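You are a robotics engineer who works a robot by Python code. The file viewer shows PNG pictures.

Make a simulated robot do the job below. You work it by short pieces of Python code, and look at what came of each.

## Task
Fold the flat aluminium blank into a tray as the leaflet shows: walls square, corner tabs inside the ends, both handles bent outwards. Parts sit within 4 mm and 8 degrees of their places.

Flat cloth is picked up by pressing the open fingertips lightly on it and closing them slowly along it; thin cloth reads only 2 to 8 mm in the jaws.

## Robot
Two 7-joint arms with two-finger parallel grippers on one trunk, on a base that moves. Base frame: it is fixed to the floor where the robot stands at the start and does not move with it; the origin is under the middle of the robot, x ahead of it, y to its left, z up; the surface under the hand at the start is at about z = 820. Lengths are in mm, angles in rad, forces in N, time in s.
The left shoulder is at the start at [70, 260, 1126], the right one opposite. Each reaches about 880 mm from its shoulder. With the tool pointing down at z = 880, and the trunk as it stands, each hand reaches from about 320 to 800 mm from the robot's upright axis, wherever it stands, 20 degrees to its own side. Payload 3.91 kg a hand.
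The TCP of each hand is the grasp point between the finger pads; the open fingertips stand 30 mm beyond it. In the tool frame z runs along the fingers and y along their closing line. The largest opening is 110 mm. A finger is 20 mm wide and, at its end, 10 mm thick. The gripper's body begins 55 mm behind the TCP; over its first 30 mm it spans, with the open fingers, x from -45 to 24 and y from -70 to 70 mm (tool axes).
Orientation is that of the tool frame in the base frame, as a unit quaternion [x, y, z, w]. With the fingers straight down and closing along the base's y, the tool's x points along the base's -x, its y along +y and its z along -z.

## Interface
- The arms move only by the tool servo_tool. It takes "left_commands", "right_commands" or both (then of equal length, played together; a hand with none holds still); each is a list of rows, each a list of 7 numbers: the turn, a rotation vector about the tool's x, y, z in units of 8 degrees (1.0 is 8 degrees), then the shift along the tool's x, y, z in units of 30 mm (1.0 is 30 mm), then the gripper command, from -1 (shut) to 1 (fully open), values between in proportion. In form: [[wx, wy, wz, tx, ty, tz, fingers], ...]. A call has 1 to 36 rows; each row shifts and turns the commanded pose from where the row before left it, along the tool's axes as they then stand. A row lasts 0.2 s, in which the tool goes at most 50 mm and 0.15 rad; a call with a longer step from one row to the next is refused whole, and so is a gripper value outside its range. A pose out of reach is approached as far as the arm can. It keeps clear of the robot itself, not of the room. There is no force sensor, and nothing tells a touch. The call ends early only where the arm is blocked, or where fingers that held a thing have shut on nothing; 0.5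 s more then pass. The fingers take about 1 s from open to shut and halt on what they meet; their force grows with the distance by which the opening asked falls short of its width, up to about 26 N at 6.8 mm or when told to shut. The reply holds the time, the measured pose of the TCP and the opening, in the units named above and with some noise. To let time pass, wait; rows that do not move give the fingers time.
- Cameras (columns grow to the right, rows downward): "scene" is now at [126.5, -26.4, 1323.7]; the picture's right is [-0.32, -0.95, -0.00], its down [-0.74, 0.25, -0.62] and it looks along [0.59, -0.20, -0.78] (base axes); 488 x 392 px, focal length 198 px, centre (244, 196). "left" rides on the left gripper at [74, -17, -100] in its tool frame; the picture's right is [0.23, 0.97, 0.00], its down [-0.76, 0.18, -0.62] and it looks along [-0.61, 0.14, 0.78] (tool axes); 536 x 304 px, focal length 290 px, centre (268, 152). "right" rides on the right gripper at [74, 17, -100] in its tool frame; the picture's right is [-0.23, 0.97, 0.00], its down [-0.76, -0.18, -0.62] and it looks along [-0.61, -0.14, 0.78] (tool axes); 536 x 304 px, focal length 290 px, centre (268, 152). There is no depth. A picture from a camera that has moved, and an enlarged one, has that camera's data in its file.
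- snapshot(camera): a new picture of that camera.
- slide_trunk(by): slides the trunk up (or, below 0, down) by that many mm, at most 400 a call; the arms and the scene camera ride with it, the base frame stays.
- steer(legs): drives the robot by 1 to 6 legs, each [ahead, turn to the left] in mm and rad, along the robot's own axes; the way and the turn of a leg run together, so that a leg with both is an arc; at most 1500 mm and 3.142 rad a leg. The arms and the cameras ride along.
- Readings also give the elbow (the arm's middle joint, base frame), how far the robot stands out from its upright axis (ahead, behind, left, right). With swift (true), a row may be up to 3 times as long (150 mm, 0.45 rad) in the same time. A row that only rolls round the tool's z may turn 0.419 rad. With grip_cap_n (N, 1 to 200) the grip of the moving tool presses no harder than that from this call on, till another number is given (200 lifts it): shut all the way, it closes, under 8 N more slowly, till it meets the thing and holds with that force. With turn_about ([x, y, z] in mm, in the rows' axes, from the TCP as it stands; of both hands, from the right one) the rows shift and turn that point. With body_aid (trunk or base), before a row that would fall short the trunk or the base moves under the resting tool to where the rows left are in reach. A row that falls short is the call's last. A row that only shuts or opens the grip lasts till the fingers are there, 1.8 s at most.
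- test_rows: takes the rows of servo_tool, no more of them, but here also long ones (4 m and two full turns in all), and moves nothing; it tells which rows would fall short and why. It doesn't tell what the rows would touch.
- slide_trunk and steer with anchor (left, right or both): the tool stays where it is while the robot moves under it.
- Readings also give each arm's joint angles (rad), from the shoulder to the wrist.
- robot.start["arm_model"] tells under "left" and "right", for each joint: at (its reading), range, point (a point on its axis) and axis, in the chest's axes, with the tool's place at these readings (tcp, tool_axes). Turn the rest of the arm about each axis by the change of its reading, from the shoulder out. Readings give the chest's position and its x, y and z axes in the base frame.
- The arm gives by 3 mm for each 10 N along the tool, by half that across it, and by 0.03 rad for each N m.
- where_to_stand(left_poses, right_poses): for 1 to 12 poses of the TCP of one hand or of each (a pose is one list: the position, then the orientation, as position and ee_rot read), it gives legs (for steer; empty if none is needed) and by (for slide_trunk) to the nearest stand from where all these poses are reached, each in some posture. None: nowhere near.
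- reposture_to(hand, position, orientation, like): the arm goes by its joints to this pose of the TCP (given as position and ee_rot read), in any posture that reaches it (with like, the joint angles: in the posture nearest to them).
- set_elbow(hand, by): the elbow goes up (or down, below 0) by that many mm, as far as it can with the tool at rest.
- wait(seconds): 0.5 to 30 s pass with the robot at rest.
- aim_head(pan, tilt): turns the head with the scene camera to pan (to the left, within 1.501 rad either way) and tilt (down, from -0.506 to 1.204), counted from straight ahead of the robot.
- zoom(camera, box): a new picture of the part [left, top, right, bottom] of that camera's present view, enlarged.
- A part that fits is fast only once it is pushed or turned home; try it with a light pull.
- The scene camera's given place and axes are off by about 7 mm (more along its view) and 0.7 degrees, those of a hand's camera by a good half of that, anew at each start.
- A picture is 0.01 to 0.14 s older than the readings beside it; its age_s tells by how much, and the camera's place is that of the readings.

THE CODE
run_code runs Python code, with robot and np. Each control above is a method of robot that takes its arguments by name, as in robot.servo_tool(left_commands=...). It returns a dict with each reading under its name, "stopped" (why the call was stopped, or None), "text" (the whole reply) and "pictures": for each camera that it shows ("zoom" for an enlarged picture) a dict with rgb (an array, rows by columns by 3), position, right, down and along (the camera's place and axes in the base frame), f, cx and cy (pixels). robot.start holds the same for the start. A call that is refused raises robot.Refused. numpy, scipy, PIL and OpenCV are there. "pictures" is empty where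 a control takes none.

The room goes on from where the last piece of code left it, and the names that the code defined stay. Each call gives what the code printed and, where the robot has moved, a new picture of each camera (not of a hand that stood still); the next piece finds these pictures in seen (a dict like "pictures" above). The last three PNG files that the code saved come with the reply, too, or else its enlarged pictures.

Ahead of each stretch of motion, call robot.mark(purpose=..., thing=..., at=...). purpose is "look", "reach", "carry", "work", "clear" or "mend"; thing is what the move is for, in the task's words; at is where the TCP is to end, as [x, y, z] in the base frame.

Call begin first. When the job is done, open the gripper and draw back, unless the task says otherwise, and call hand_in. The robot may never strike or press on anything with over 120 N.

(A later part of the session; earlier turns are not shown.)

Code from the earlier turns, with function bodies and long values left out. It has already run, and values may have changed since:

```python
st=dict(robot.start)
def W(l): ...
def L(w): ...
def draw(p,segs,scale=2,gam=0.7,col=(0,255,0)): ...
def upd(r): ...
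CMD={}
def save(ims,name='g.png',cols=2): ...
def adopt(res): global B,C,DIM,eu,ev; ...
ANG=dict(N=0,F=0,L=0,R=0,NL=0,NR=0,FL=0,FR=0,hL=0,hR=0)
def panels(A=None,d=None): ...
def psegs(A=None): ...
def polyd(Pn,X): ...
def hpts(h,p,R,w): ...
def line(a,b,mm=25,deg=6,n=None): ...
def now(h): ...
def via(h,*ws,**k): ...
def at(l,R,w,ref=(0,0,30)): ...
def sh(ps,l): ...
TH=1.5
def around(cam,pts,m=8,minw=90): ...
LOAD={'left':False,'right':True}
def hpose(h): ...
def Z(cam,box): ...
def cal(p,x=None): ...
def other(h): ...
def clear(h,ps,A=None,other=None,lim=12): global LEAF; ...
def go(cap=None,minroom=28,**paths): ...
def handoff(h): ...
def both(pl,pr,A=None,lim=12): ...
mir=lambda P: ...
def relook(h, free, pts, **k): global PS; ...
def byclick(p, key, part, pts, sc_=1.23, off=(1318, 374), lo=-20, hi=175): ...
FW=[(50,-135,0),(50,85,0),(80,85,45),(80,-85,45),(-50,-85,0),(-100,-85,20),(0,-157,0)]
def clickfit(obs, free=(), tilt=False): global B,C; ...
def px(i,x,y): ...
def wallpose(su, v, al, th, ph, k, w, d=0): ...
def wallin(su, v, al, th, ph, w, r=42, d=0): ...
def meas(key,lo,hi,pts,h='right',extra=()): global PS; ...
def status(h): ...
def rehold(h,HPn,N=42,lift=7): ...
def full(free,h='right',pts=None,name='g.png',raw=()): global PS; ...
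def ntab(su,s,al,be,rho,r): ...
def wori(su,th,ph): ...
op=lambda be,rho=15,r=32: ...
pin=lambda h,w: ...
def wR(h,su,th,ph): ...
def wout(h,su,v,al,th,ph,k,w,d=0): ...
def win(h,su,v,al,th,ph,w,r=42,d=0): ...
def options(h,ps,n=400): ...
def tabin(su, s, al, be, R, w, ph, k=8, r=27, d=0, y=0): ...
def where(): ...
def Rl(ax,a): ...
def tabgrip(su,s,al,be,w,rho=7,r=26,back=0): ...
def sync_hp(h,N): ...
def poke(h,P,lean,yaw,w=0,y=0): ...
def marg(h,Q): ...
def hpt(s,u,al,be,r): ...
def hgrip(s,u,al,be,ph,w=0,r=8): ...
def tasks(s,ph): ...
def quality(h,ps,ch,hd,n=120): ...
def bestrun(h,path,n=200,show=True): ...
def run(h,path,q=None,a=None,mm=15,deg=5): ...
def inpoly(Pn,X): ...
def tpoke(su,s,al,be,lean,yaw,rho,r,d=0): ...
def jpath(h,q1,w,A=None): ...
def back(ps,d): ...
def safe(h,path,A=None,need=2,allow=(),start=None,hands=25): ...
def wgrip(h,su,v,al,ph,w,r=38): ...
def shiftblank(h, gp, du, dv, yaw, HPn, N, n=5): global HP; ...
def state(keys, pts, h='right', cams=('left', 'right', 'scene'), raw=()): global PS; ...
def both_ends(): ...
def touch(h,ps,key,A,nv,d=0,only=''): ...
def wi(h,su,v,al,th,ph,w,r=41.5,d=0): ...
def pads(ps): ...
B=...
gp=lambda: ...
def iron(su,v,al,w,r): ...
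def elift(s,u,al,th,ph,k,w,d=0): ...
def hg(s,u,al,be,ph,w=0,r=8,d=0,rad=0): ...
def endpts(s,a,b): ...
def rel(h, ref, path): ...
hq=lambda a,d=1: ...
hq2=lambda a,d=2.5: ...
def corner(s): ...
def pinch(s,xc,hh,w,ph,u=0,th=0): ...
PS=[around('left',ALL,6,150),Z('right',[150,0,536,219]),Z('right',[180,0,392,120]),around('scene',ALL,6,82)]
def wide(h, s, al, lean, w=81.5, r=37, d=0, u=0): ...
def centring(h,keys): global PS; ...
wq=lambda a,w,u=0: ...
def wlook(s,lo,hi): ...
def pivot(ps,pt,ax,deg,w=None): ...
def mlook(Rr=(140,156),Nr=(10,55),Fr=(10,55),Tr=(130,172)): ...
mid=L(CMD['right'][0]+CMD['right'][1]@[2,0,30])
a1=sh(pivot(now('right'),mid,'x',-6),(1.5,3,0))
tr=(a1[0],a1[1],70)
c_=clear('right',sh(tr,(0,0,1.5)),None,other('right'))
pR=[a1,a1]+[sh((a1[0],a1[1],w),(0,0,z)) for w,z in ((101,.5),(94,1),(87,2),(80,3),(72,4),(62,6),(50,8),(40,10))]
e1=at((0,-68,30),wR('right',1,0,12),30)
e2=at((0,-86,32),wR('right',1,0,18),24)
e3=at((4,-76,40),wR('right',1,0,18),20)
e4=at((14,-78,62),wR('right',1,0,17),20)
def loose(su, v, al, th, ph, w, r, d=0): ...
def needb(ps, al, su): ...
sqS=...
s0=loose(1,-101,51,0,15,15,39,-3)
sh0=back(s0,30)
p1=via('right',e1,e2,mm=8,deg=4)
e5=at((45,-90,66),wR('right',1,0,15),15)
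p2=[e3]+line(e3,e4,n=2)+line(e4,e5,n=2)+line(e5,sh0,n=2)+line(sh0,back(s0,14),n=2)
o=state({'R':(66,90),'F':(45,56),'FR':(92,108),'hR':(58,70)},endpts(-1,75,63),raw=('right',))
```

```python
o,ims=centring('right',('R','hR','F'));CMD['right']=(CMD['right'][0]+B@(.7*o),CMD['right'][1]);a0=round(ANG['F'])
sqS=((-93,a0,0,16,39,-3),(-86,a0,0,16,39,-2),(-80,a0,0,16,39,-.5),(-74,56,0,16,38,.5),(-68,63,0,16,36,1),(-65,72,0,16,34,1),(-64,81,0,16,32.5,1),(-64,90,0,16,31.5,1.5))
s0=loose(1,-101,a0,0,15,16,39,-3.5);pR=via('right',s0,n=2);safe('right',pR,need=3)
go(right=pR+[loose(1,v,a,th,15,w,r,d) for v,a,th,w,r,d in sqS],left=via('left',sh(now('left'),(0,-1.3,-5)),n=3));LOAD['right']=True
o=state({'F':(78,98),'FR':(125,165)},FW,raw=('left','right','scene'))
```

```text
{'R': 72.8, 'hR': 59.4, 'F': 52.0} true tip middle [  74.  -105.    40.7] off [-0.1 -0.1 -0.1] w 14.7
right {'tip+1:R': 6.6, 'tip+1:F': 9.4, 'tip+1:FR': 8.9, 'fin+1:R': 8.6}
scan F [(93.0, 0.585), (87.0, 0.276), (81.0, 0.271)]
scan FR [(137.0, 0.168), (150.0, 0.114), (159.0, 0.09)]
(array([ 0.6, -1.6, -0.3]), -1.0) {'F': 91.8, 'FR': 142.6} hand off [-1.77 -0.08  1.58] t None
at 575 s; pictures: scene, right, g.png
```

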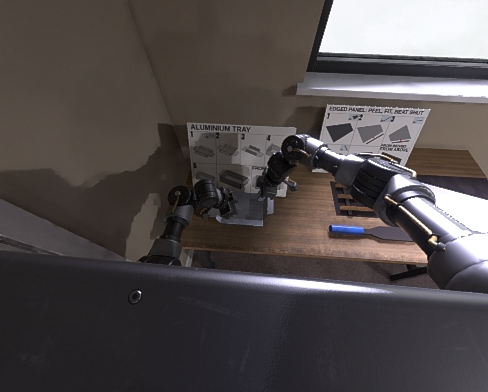

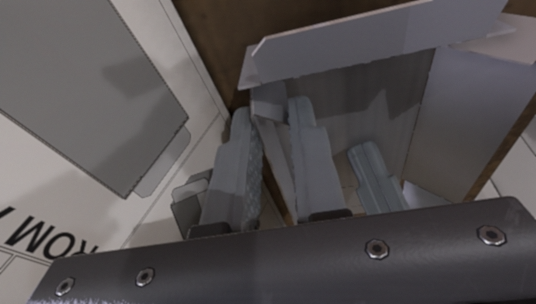

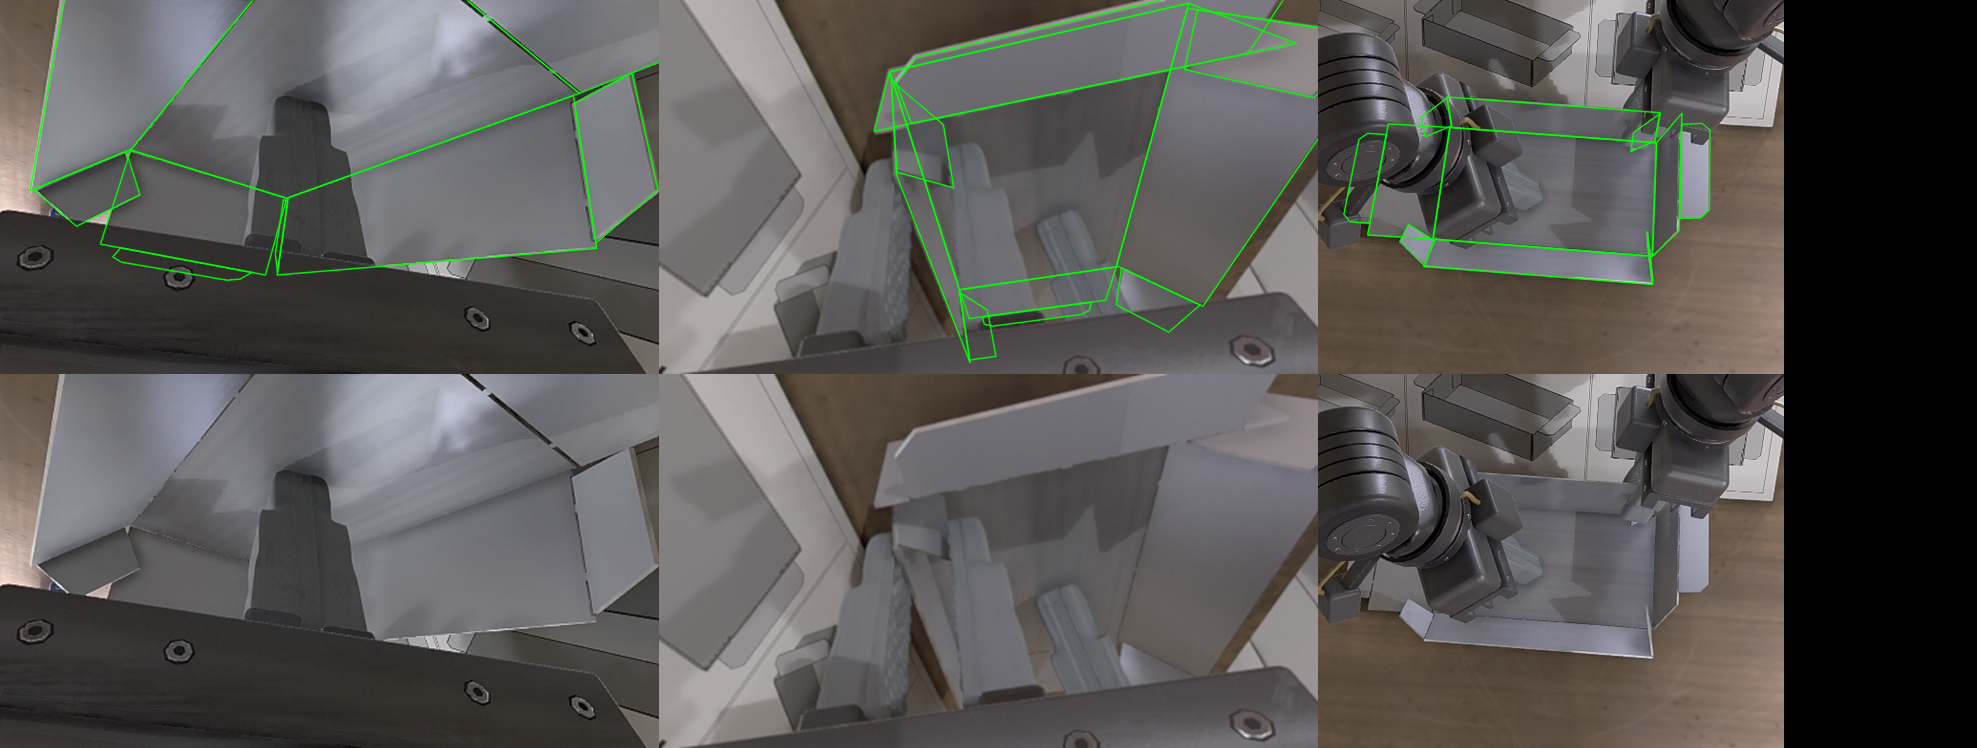

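```python
CMD['right']=(CMD['right'][0]+B@np.array([-2.5,0,1]),CMD['right'][1])
sqS=((-64,99,-3,16,31,2),(-64,108,-6,16,30.5,2.5),(-64,117,-8,16,30,3),(-64,125,-8,16,30,3.5),(-64,132,-8,16,30,4))
pR=[loose(1,v,a,th,15,w,r,d) for v,a,th,w,r,d in sqS];c_=clear('right',pR[-1],None,other('right'));print({k:v for k,v in c_.items() if 'other' in k or k.endswith(':R')})
go(right=pR)
o=state({'F':(120,140),'FR':(140,170),'FL':(20,42)},FW,raw=('left','right','scene'));print(st['right_gripper_width'])
```

```text
{}
scan F [(132.0, 0.494), (129.0, 0.461), (139.0, 0.213)]
scan FR [(146.0, 0.182)]
scan FL [(31.0, 0.136), (28.0, 0.125), (22.0, 0.111)]
(array([ 0.7, -1.5, -0.3]), -0.9) {'F': 132.4, 'FR': 146.0, 'FL': 28.0} hand off [4.08 0.44 4.37] t None
10.2
at 577 s; pictures: scene, right, g.png
```

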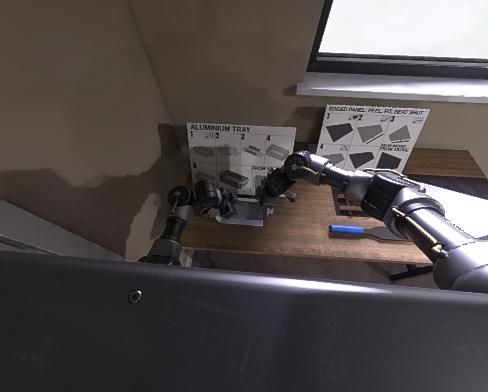

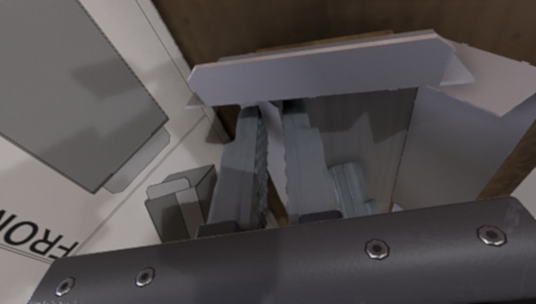

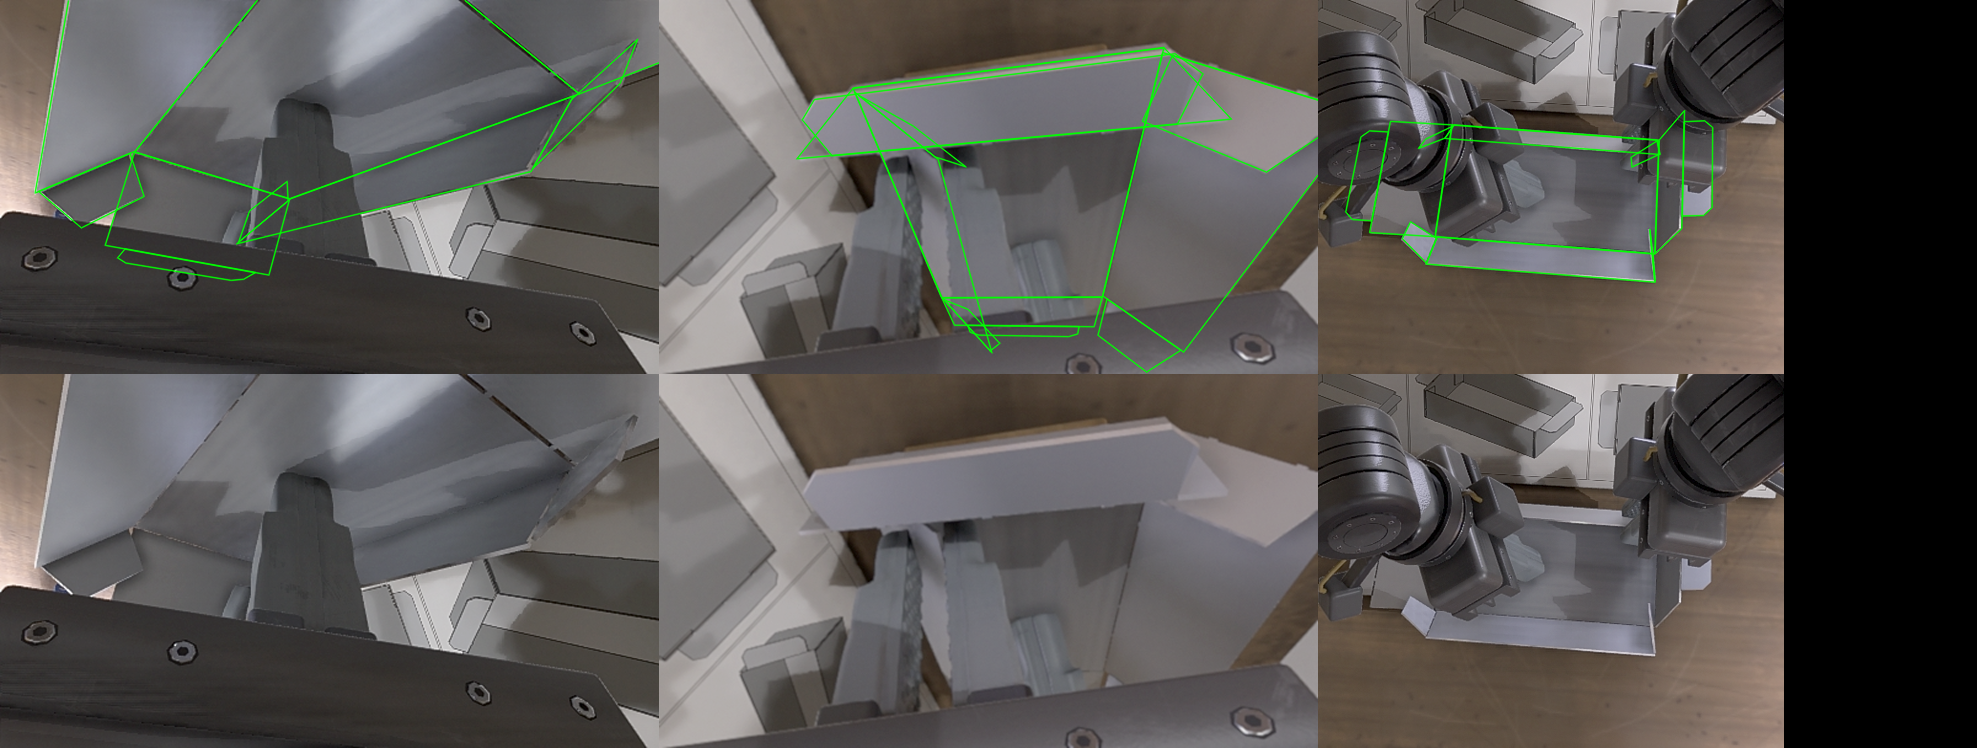

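```python
ims=[draw(Z('right',[215,80,335,148]),[],1.8,gam=.55),draw(Z('left',[190,160,310,228]),[],1.8,gam=.55),draw(around('scene',[(25,-65,25)],0,70),[],1.6,gam=.55)]
p=Z('right',[215,80,335,148]);p['ve']=PS[1]['ve'];ims.append(draw(cal(p),psegs({'FR':158}),1.8,gam=.55))
save(ims,'g.png',2);print(upd(robot.snapshot(camera='right'))['text'][:300])
tr=(CMD['right'][0]+B@o,CMD['right'][1],10.2);print(pads(tr),clear('right',tr,{'FR':158},other('right')))
```

```text
taken
[[18.2, -72.8, 21.9], [28.3, -72.9, 23.3]] {'tip+1:F': -0.7, 'tip+1:FR': -0.7, 'tip-1:F': -0.4, 'tip-1:FR': 3.0}
at 577 s; pictures: g.png
```

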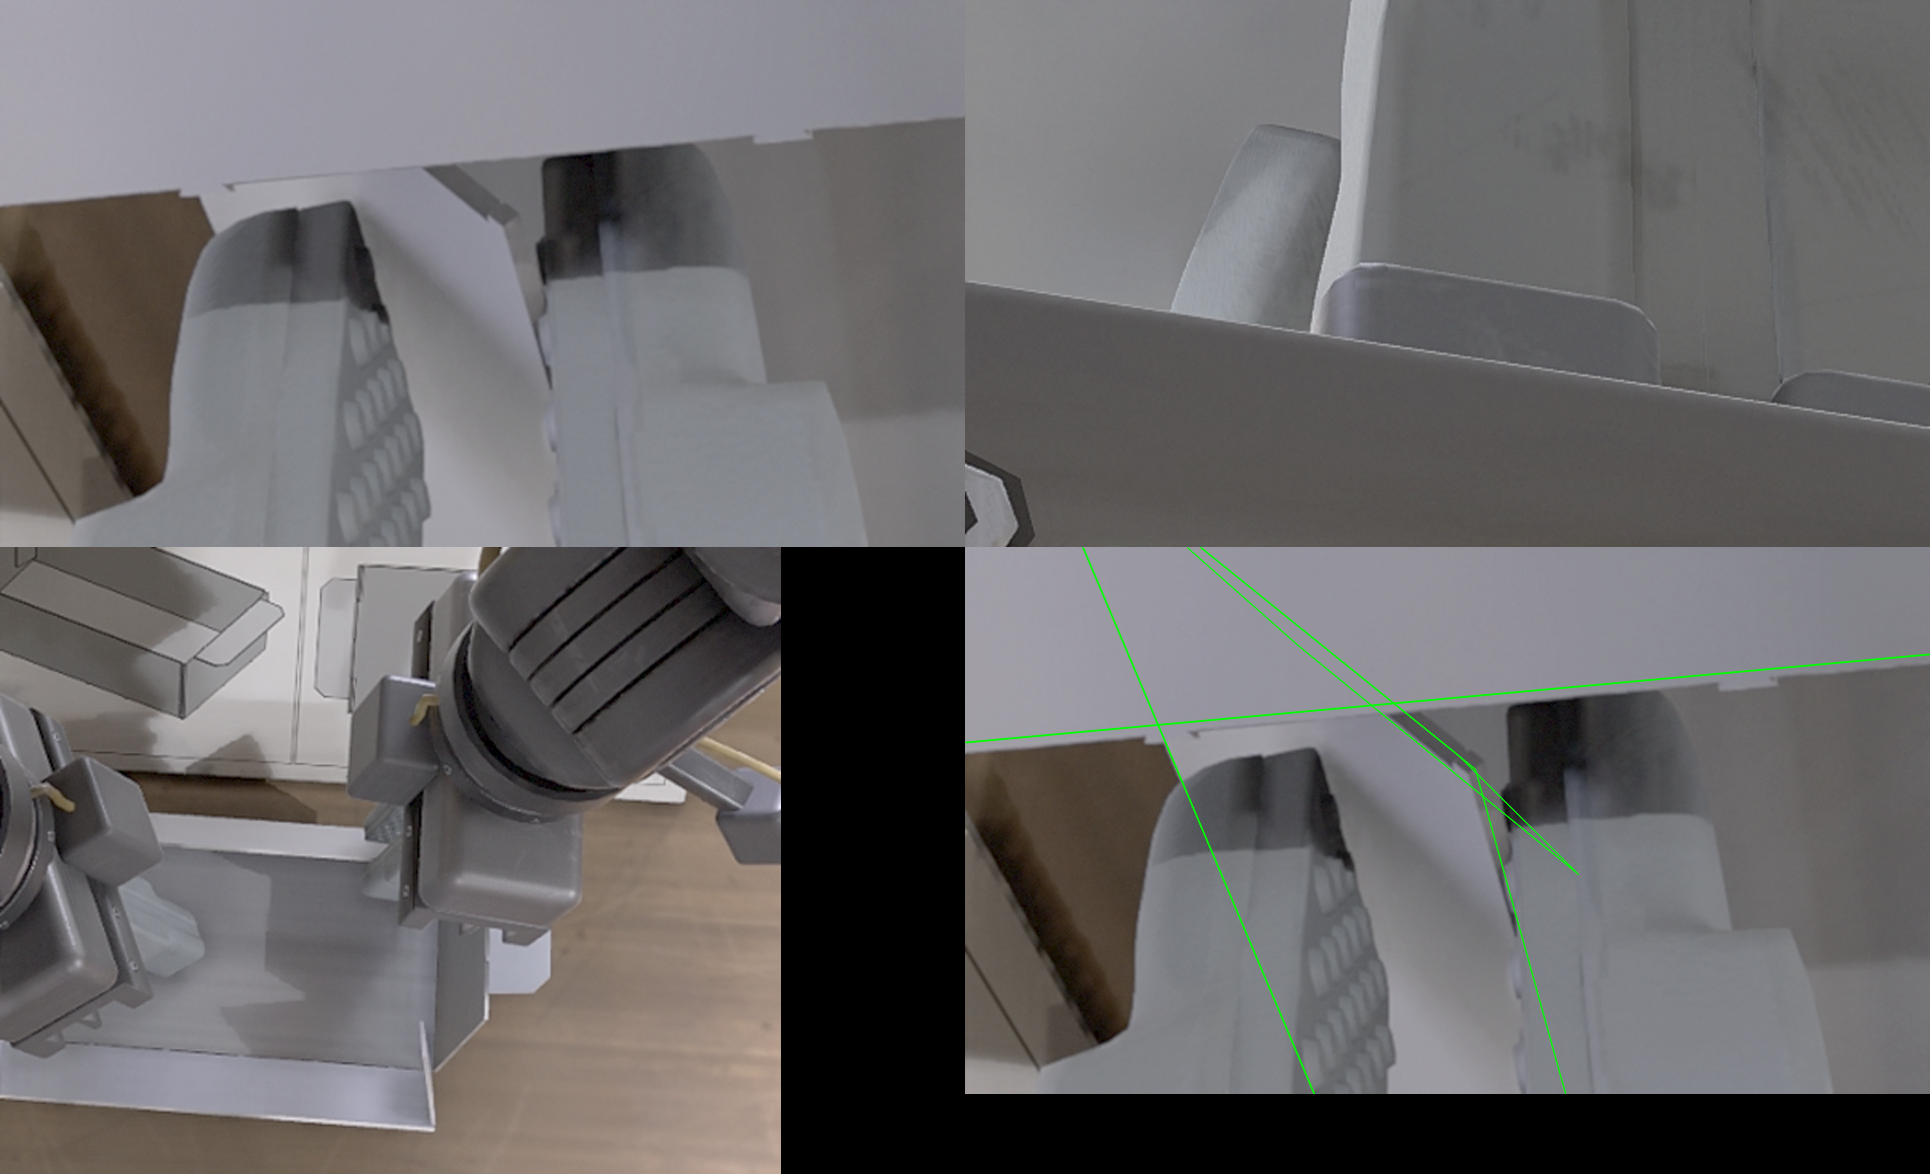

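```python
go(right=[loose(1,-64,a,th,15,w,r,d) for a,th,w,r,d in ((131,-3,16,30,3.5),(131,3,20,30,3.5),(132,9,20,30,3.5))])
o=state({'F':(122,146),'FL':(15,38)},FW,raw=('left','right','scene'));print(st['right_gripper_width'])
```

```text
scan F [(131.0, 0.503), (133.0, 0.492), (126.0, 0.25)]
scan FL [(33.0, 0.131), (35.0, 0.119), (29.0, 0.103)]
(array([ 0.5, -1.8, -0.3]), -0.9) {'F': 132.6, 'FL': 28.1} hand off [ 3.98 -0.9   0.52] t None
20.6
at 578 s; pictures: scene, right, g.png
```

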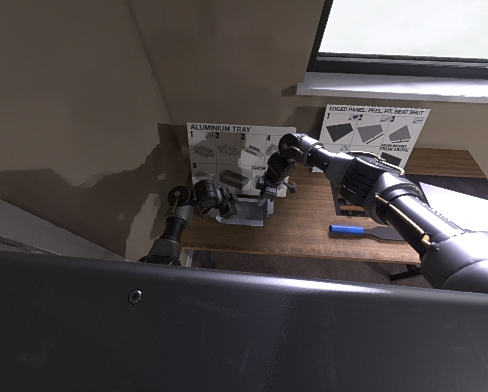

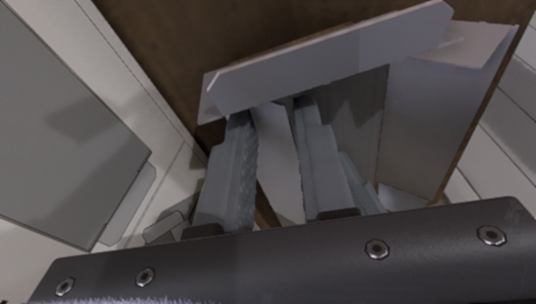

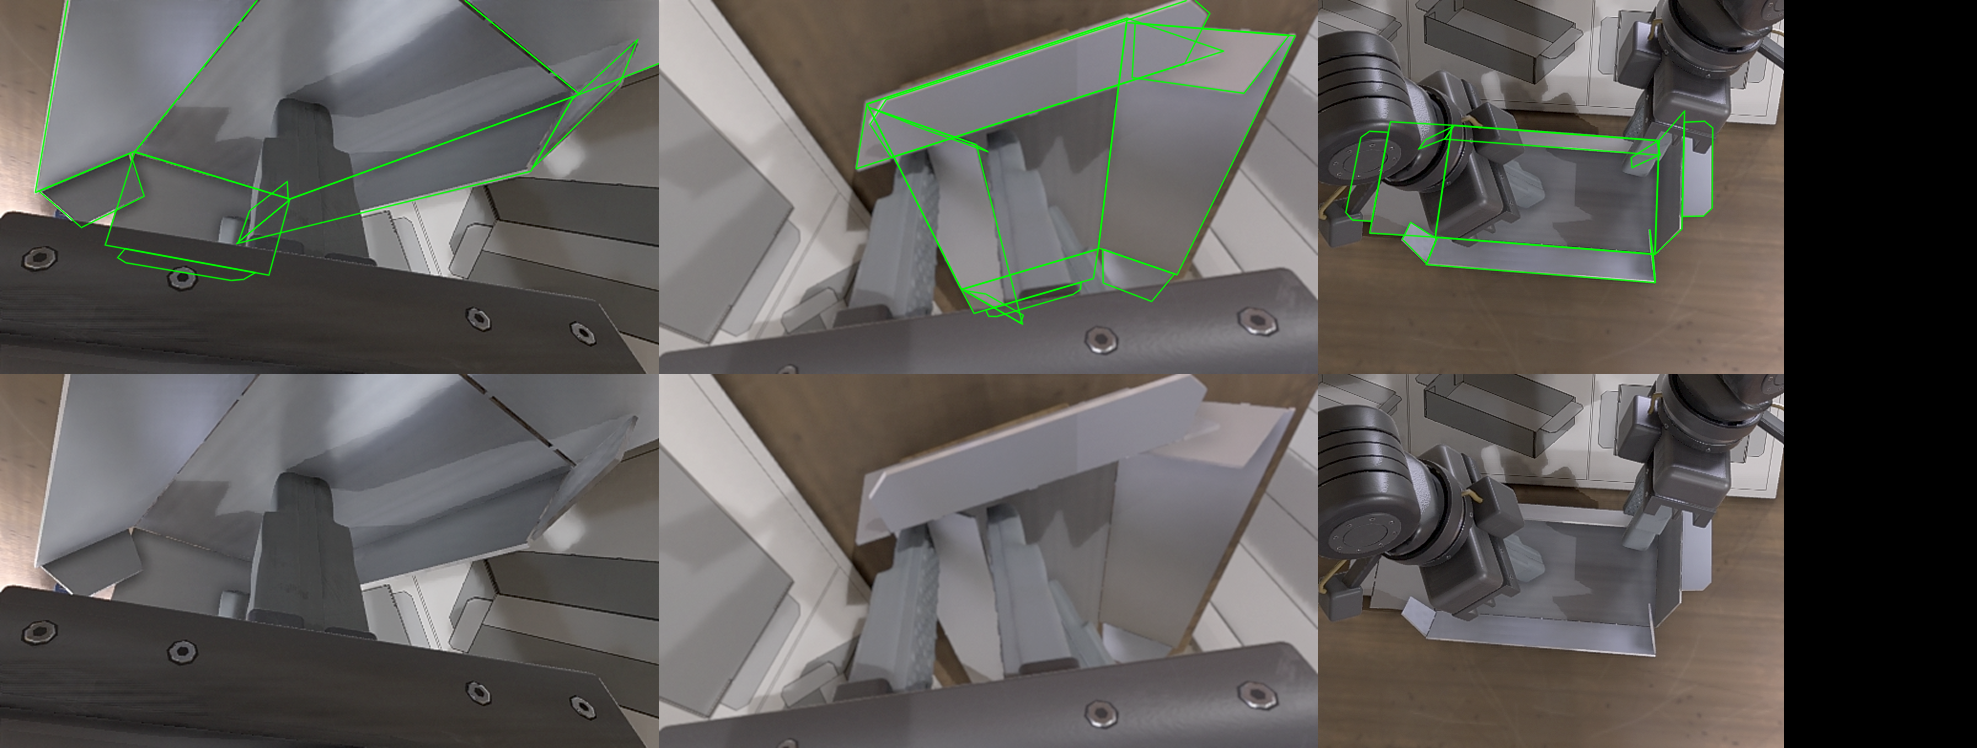

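```python
ANG['FR']=170
go(right=[loose(1,-64,a,th,15,w,r,d) for a,th,w,r,d in ((137,10,25,30,4),(142,10,25,30,4.5),(147,10,25,30,5),(152,10,25,30,5.5))])
o=state({'F':(142,162),'FL':(6,25)},FW,raw=('left','right','scene'));print(st['right_gripper_width'])
ol=handoff('left');tp=(CMD['left'][0]+B@ol,CMD['left'][1],0);print(L(tp[0]+tp[1]@[9.5,0,29.8]))
```

```text
scan F [(155.0, 0.763), (147.0, 0.254), (143.0, 0.253)]
scan FL [(9.0, 0.154), (14.0, 0.15), (18.0, 0.136)]
(array([ 0.4, -2.2, -0.3]), -0.9) {'F': 154.7, 'FL': 11.1} hand off [ 4.91 -0.87  2.8 ] t None
25.3
left true tip - commanded [[ 3.33  1.82 16.88]]
[-12.91  21.65   1.23]
at 579 s; pictures: scene, right, g.png
```

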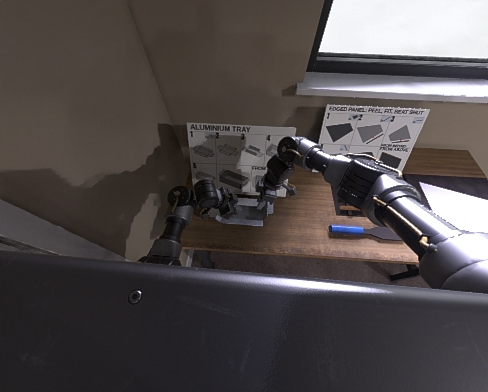

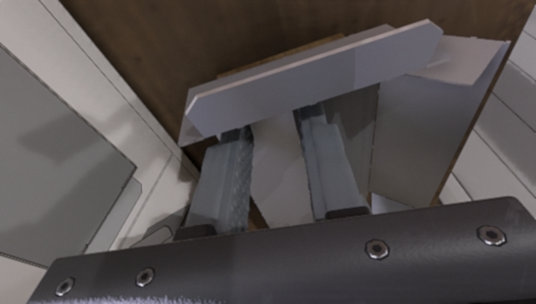

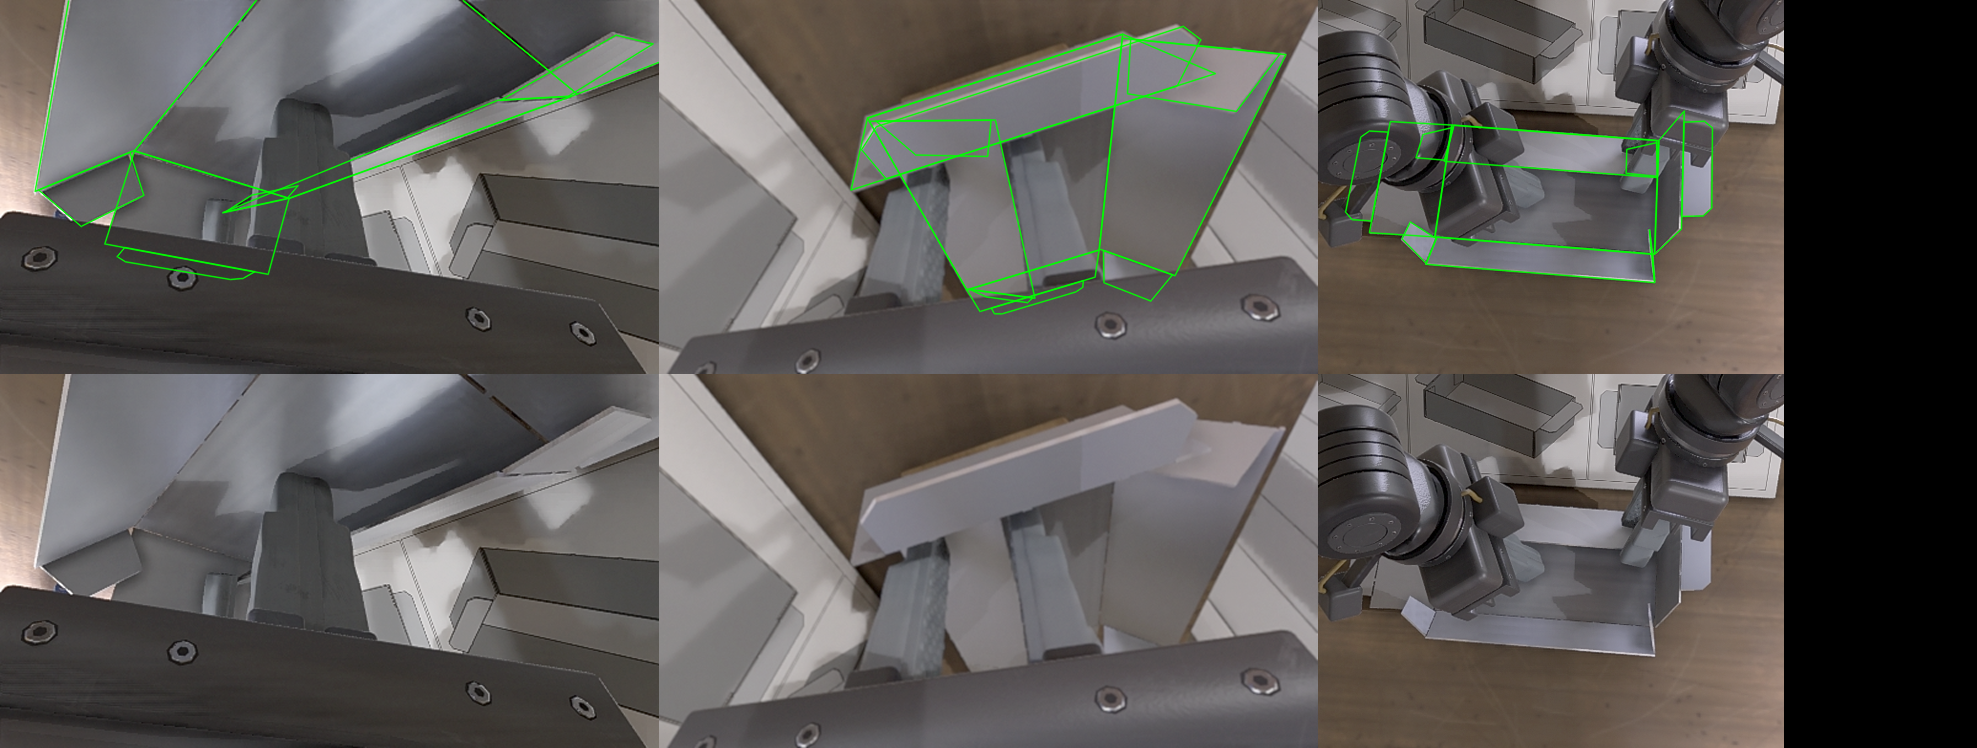

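```python
lq=lambda su,a,d,th=10:loose(su,-64,a,th,15,25,30,d)
go(right=rel('right',lq(1,152,5.5),[lq(1,156,5.7),lq(1,160,6)]),left=via('left',sh(now('left'),(0,1.3,5)),n=2));upd(robot.wait(seconds=.8))
o=state({'F':(155,168),'FL':(3,16)},FW);print(st['right_gripper_width'])
```

```text
scan F [(156.0, 0.55), (164.0, 0.232)]
scan FL [(14.0, 0.157), (9.0, 0.156), (6.0, 0.131)]
(array([ 0.6, -2. , -0.3]), -1.0) {'F': 156.3, 'FL': 10.2} hand off [ 6.22 -0.65  6.46] t None
24.7
at 581 s; pictures: scene, g.png
```

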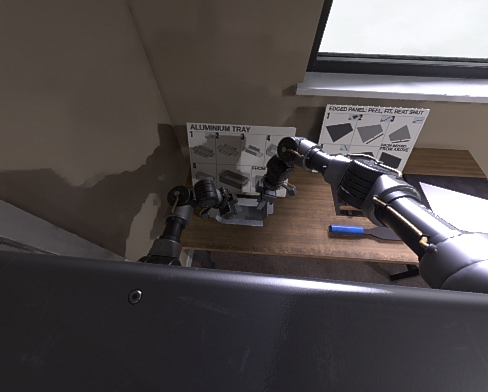

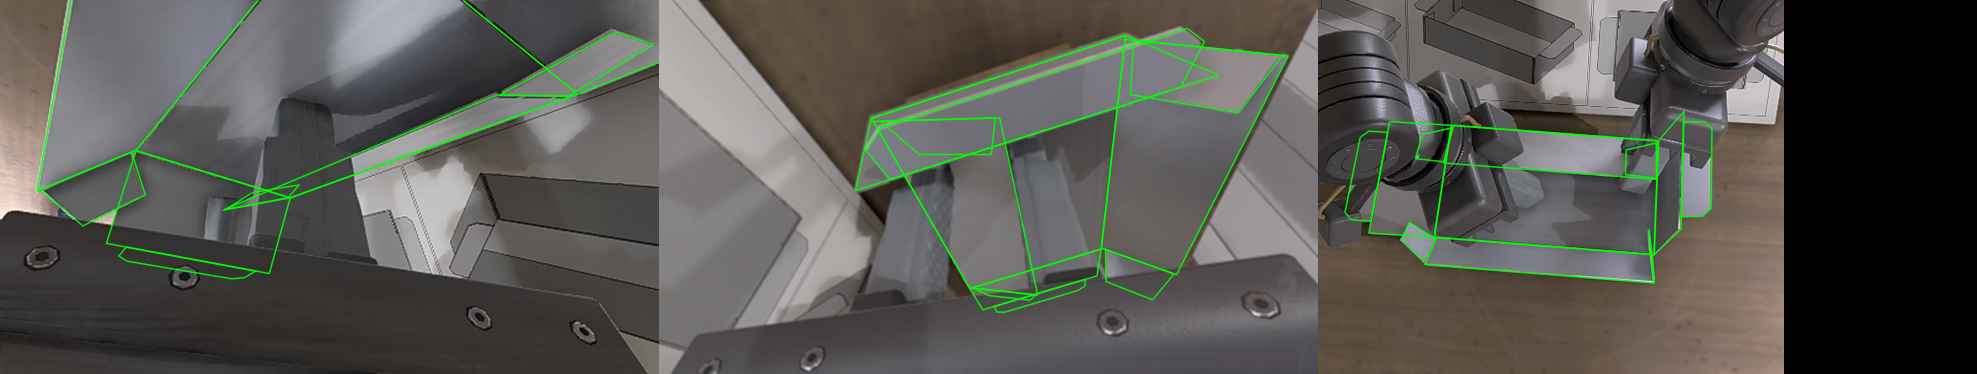

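```python
import inspect, time
o=state({'F':(148,164)},FW,'right',raw=('left','right','scene'))
print(pads(now('right')), st['right_gripper_width'])
```

```text
scan F [(156.0, 0.546)]
(array([ 0.5, -2. , -0.3]), -1.0) {'F': 156.3} hand off [ 6.19 -0.64  6.47] t None
[[-4.7, -73.0, 8.9], [19.9, -72.9, 4.6]] 24.7
at 581 s; pictures: g.png
```

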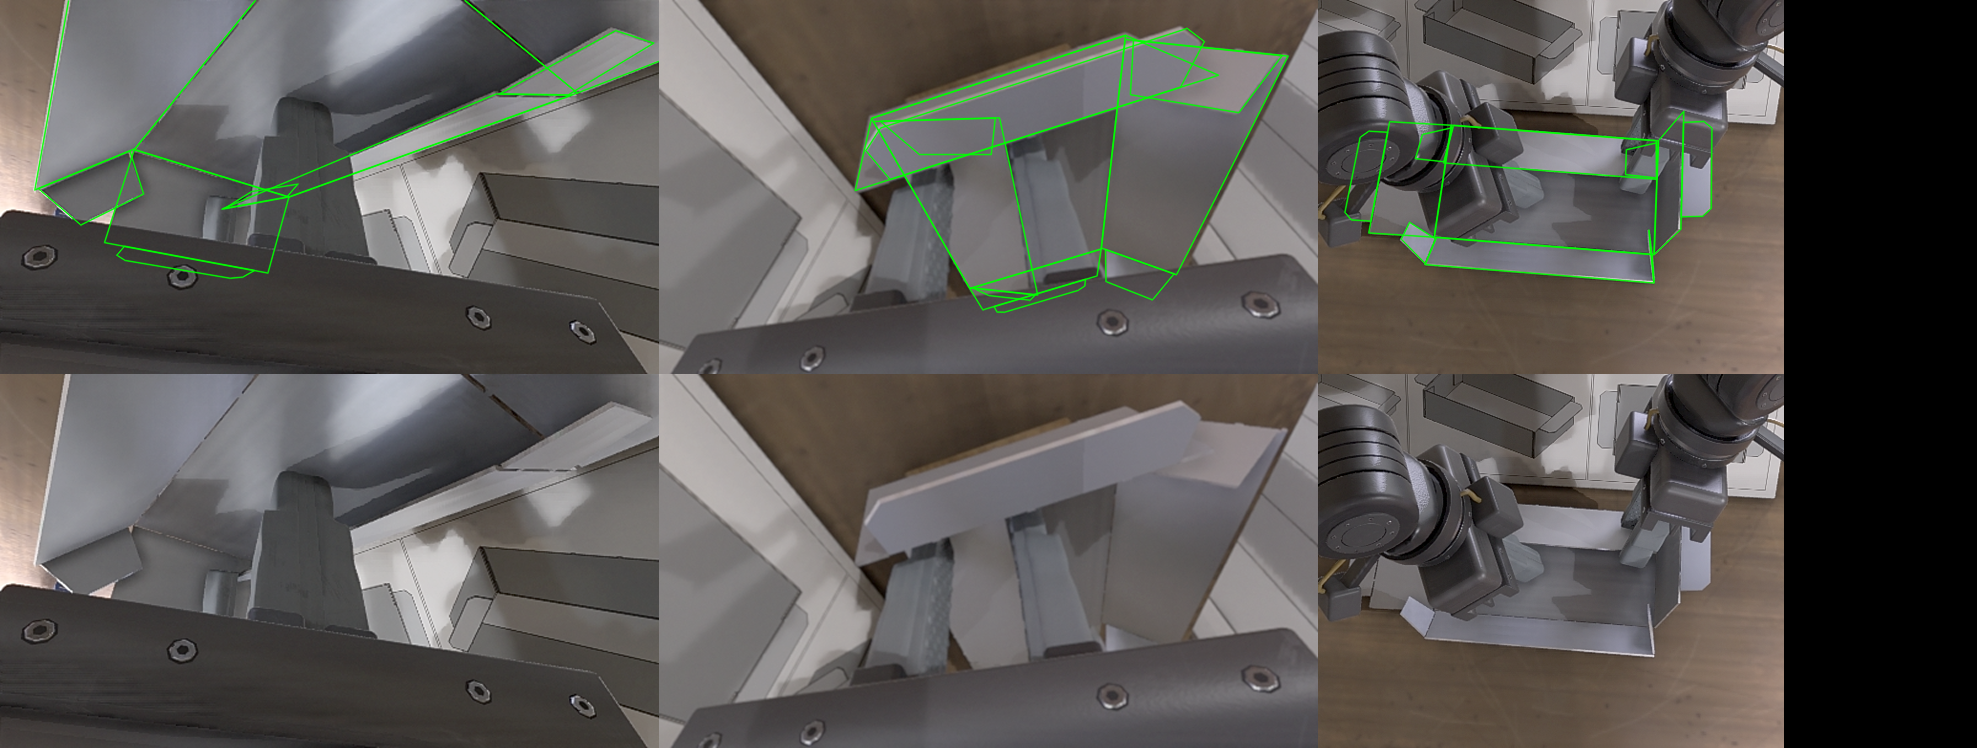

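```python
a=Z('left',[140,130,260,200]);b=Z('left',[190,70,400,190]);c=Z('right',[150,80,400,222]);
P=panels()
d=around('scene',np.vstack([P['F'],P['FL']]),6,82)
save([draw(a,[],1.8),draw(b,[],1.8),draw(c,[],1.8),draw(d,[],1.4)],'g.png',2)
print(clear('left',(*hpose('left'),0)))
```

```text
{'tip+1:base': 0.4, 'tip+1:F': 3.7, 'fin+1:F': 10.9, 'tip-1:base': 0.2}
at 581 s; pictures: g.png
```

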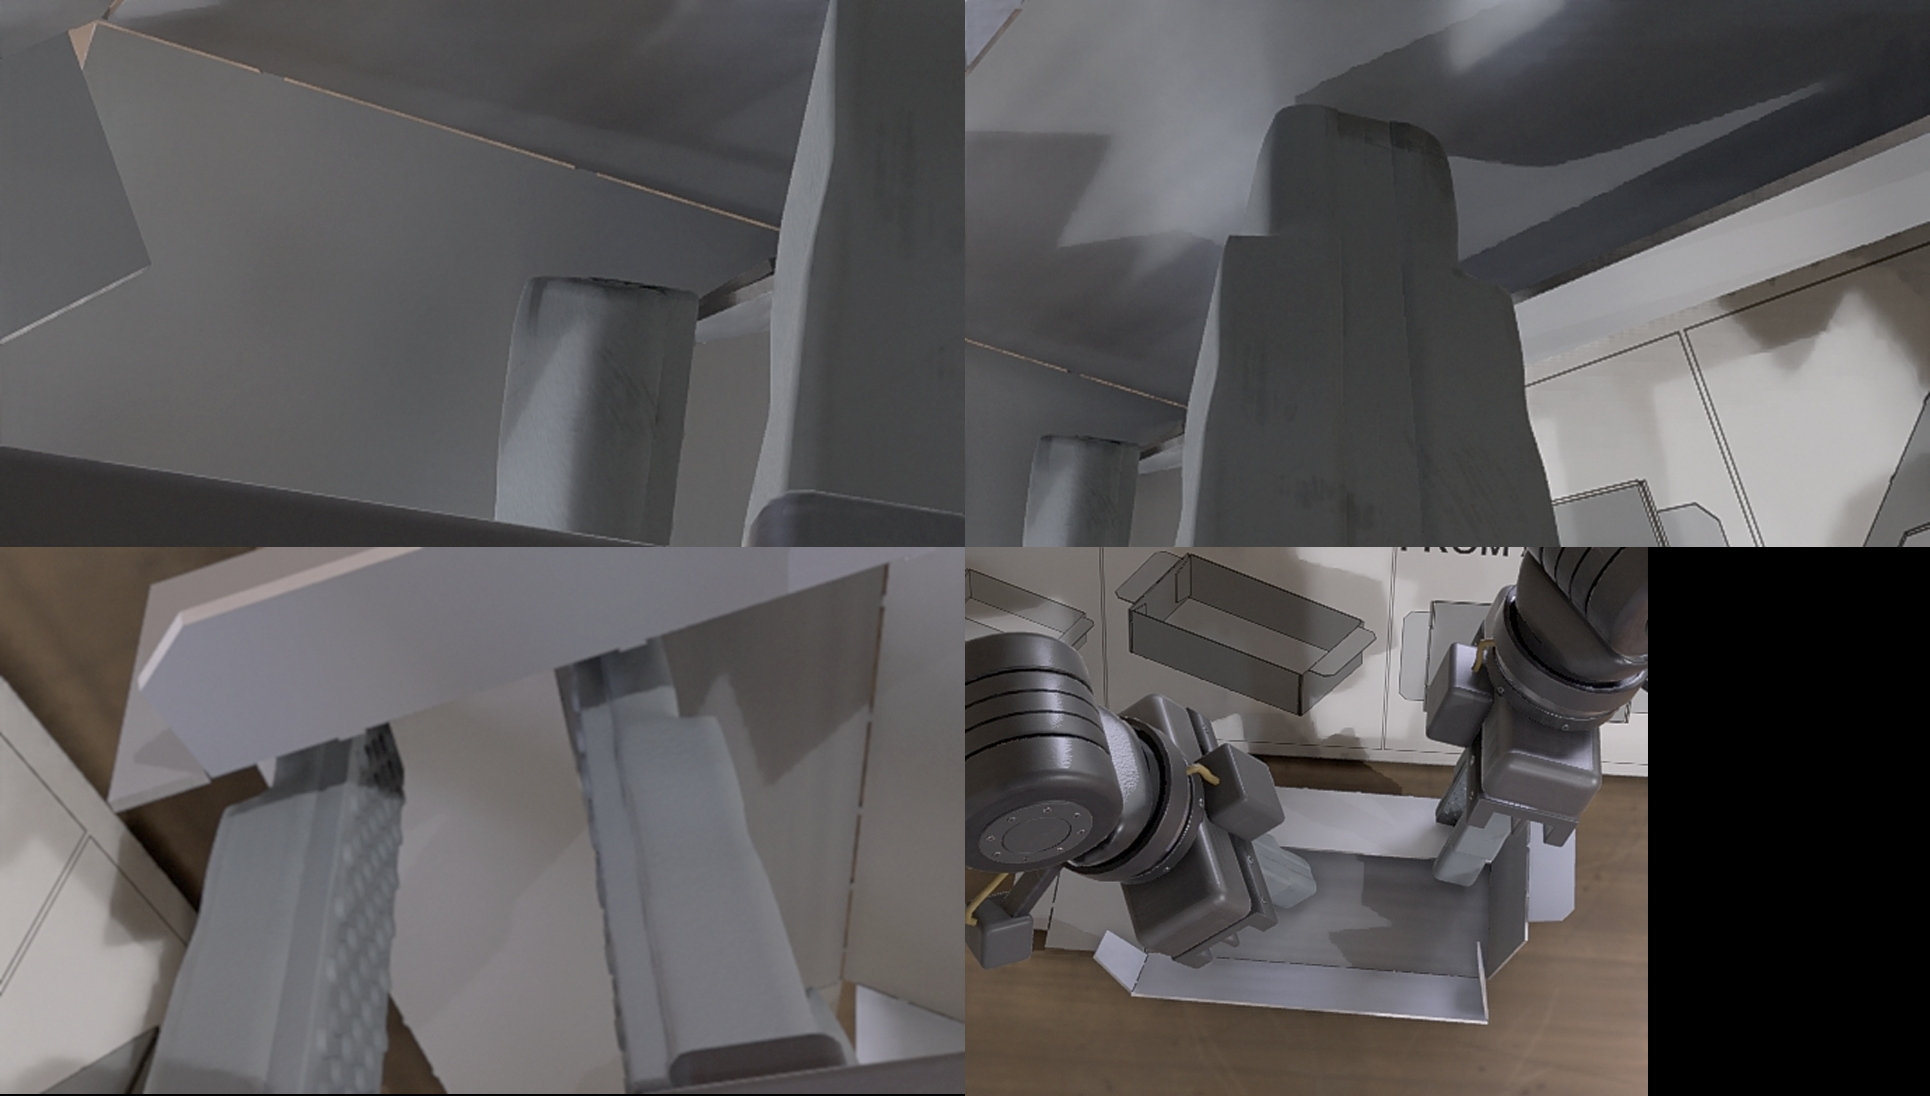

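```python
ref=lq(1,160,6);p2=loose(1,-64,160,10,15,32,30,6)
pa=rel('right',ref,line(ref,p2,n=3)+[p2]*3)
print(clear('right',sh(pa[-1],(6.2,-.6,6.5)),None,other('right')))
robot.mark(purpose='work',thing='far long wall',at=pa[-1][0].tolist())
go(right=pa);o=state({'F':(148,164)},FW,'right',raw=('left','right','scene'));print(st['right_gripper_width'])
```

```text
{'tip+1:F': 8.4, 'tip+1:FR': 11.2, 'tip-1:base': 9.2, 'tip-1:F': 0.5, 'tip-1:FR': 1.9, 'tip-1:R': 11.9}
scan F [(157.0, 0.663), (150.0, 0.218)]
(array([-0. , -2.1, -0.3]), -1.0) {'F': 156.2} hand off [ 7.28 -0.36  5.81] t None
30.5
at 582 s; pictures: scene, right, g.png
```

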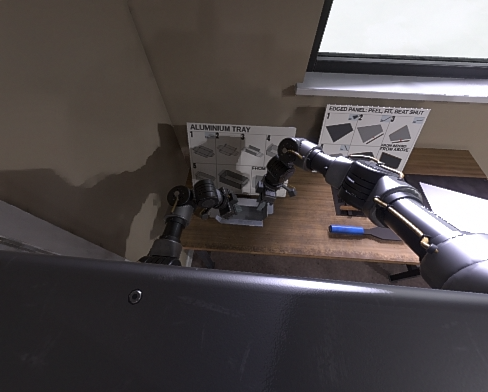

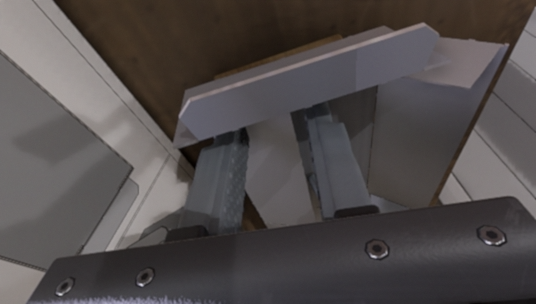

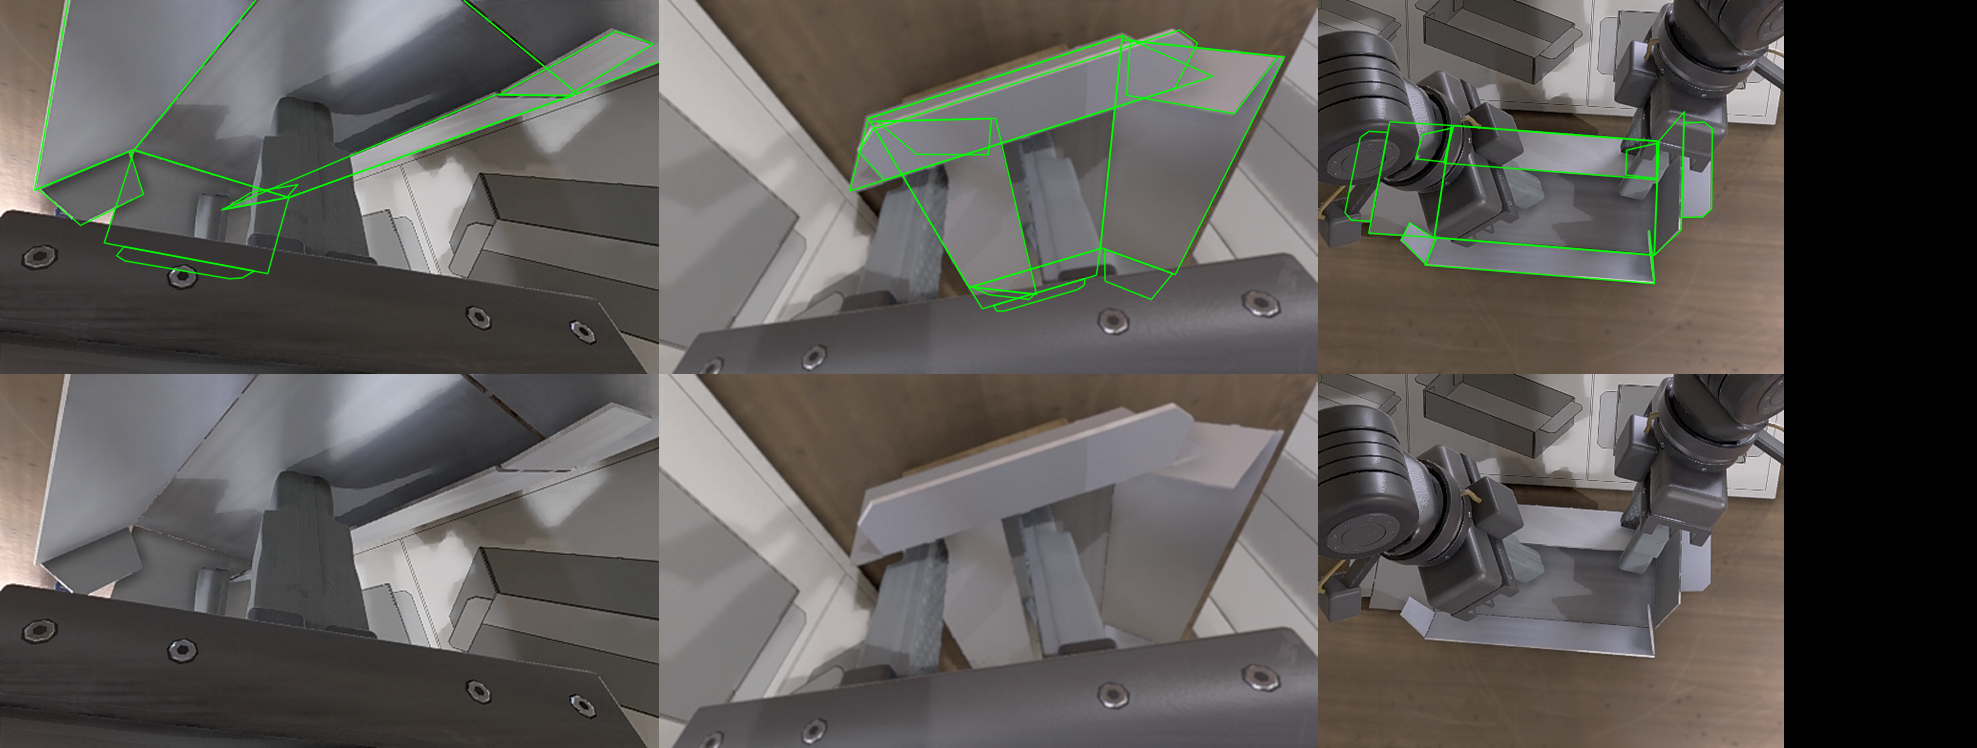

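```python
p3=sh(now('right'),(1.0,0,-4.5))
robot.mark(purpose='work',thing='far long wall',at=p3[0].tolist())
go(right=via('right',p3,n=3)+[p3]*2);o=state({'F':(148,166)},FW,'right',raw=('left','right','scene'));print(st['right_gripper_width'])
print(pads(sh(now('right'),o)))
```

```text
scan F [(156.0, 0.727), (163.0, 0.513)]
(array([ 0. , -1.7, -0.3]), -1.0) {'F': 156.5} hand off [5.84 0.19 9.92] t None
33.0
[[-4.2, -73.1, 15.5], [27.3, -73.0, 10.0]]
at 583 s; pictures: scene, g.png
```

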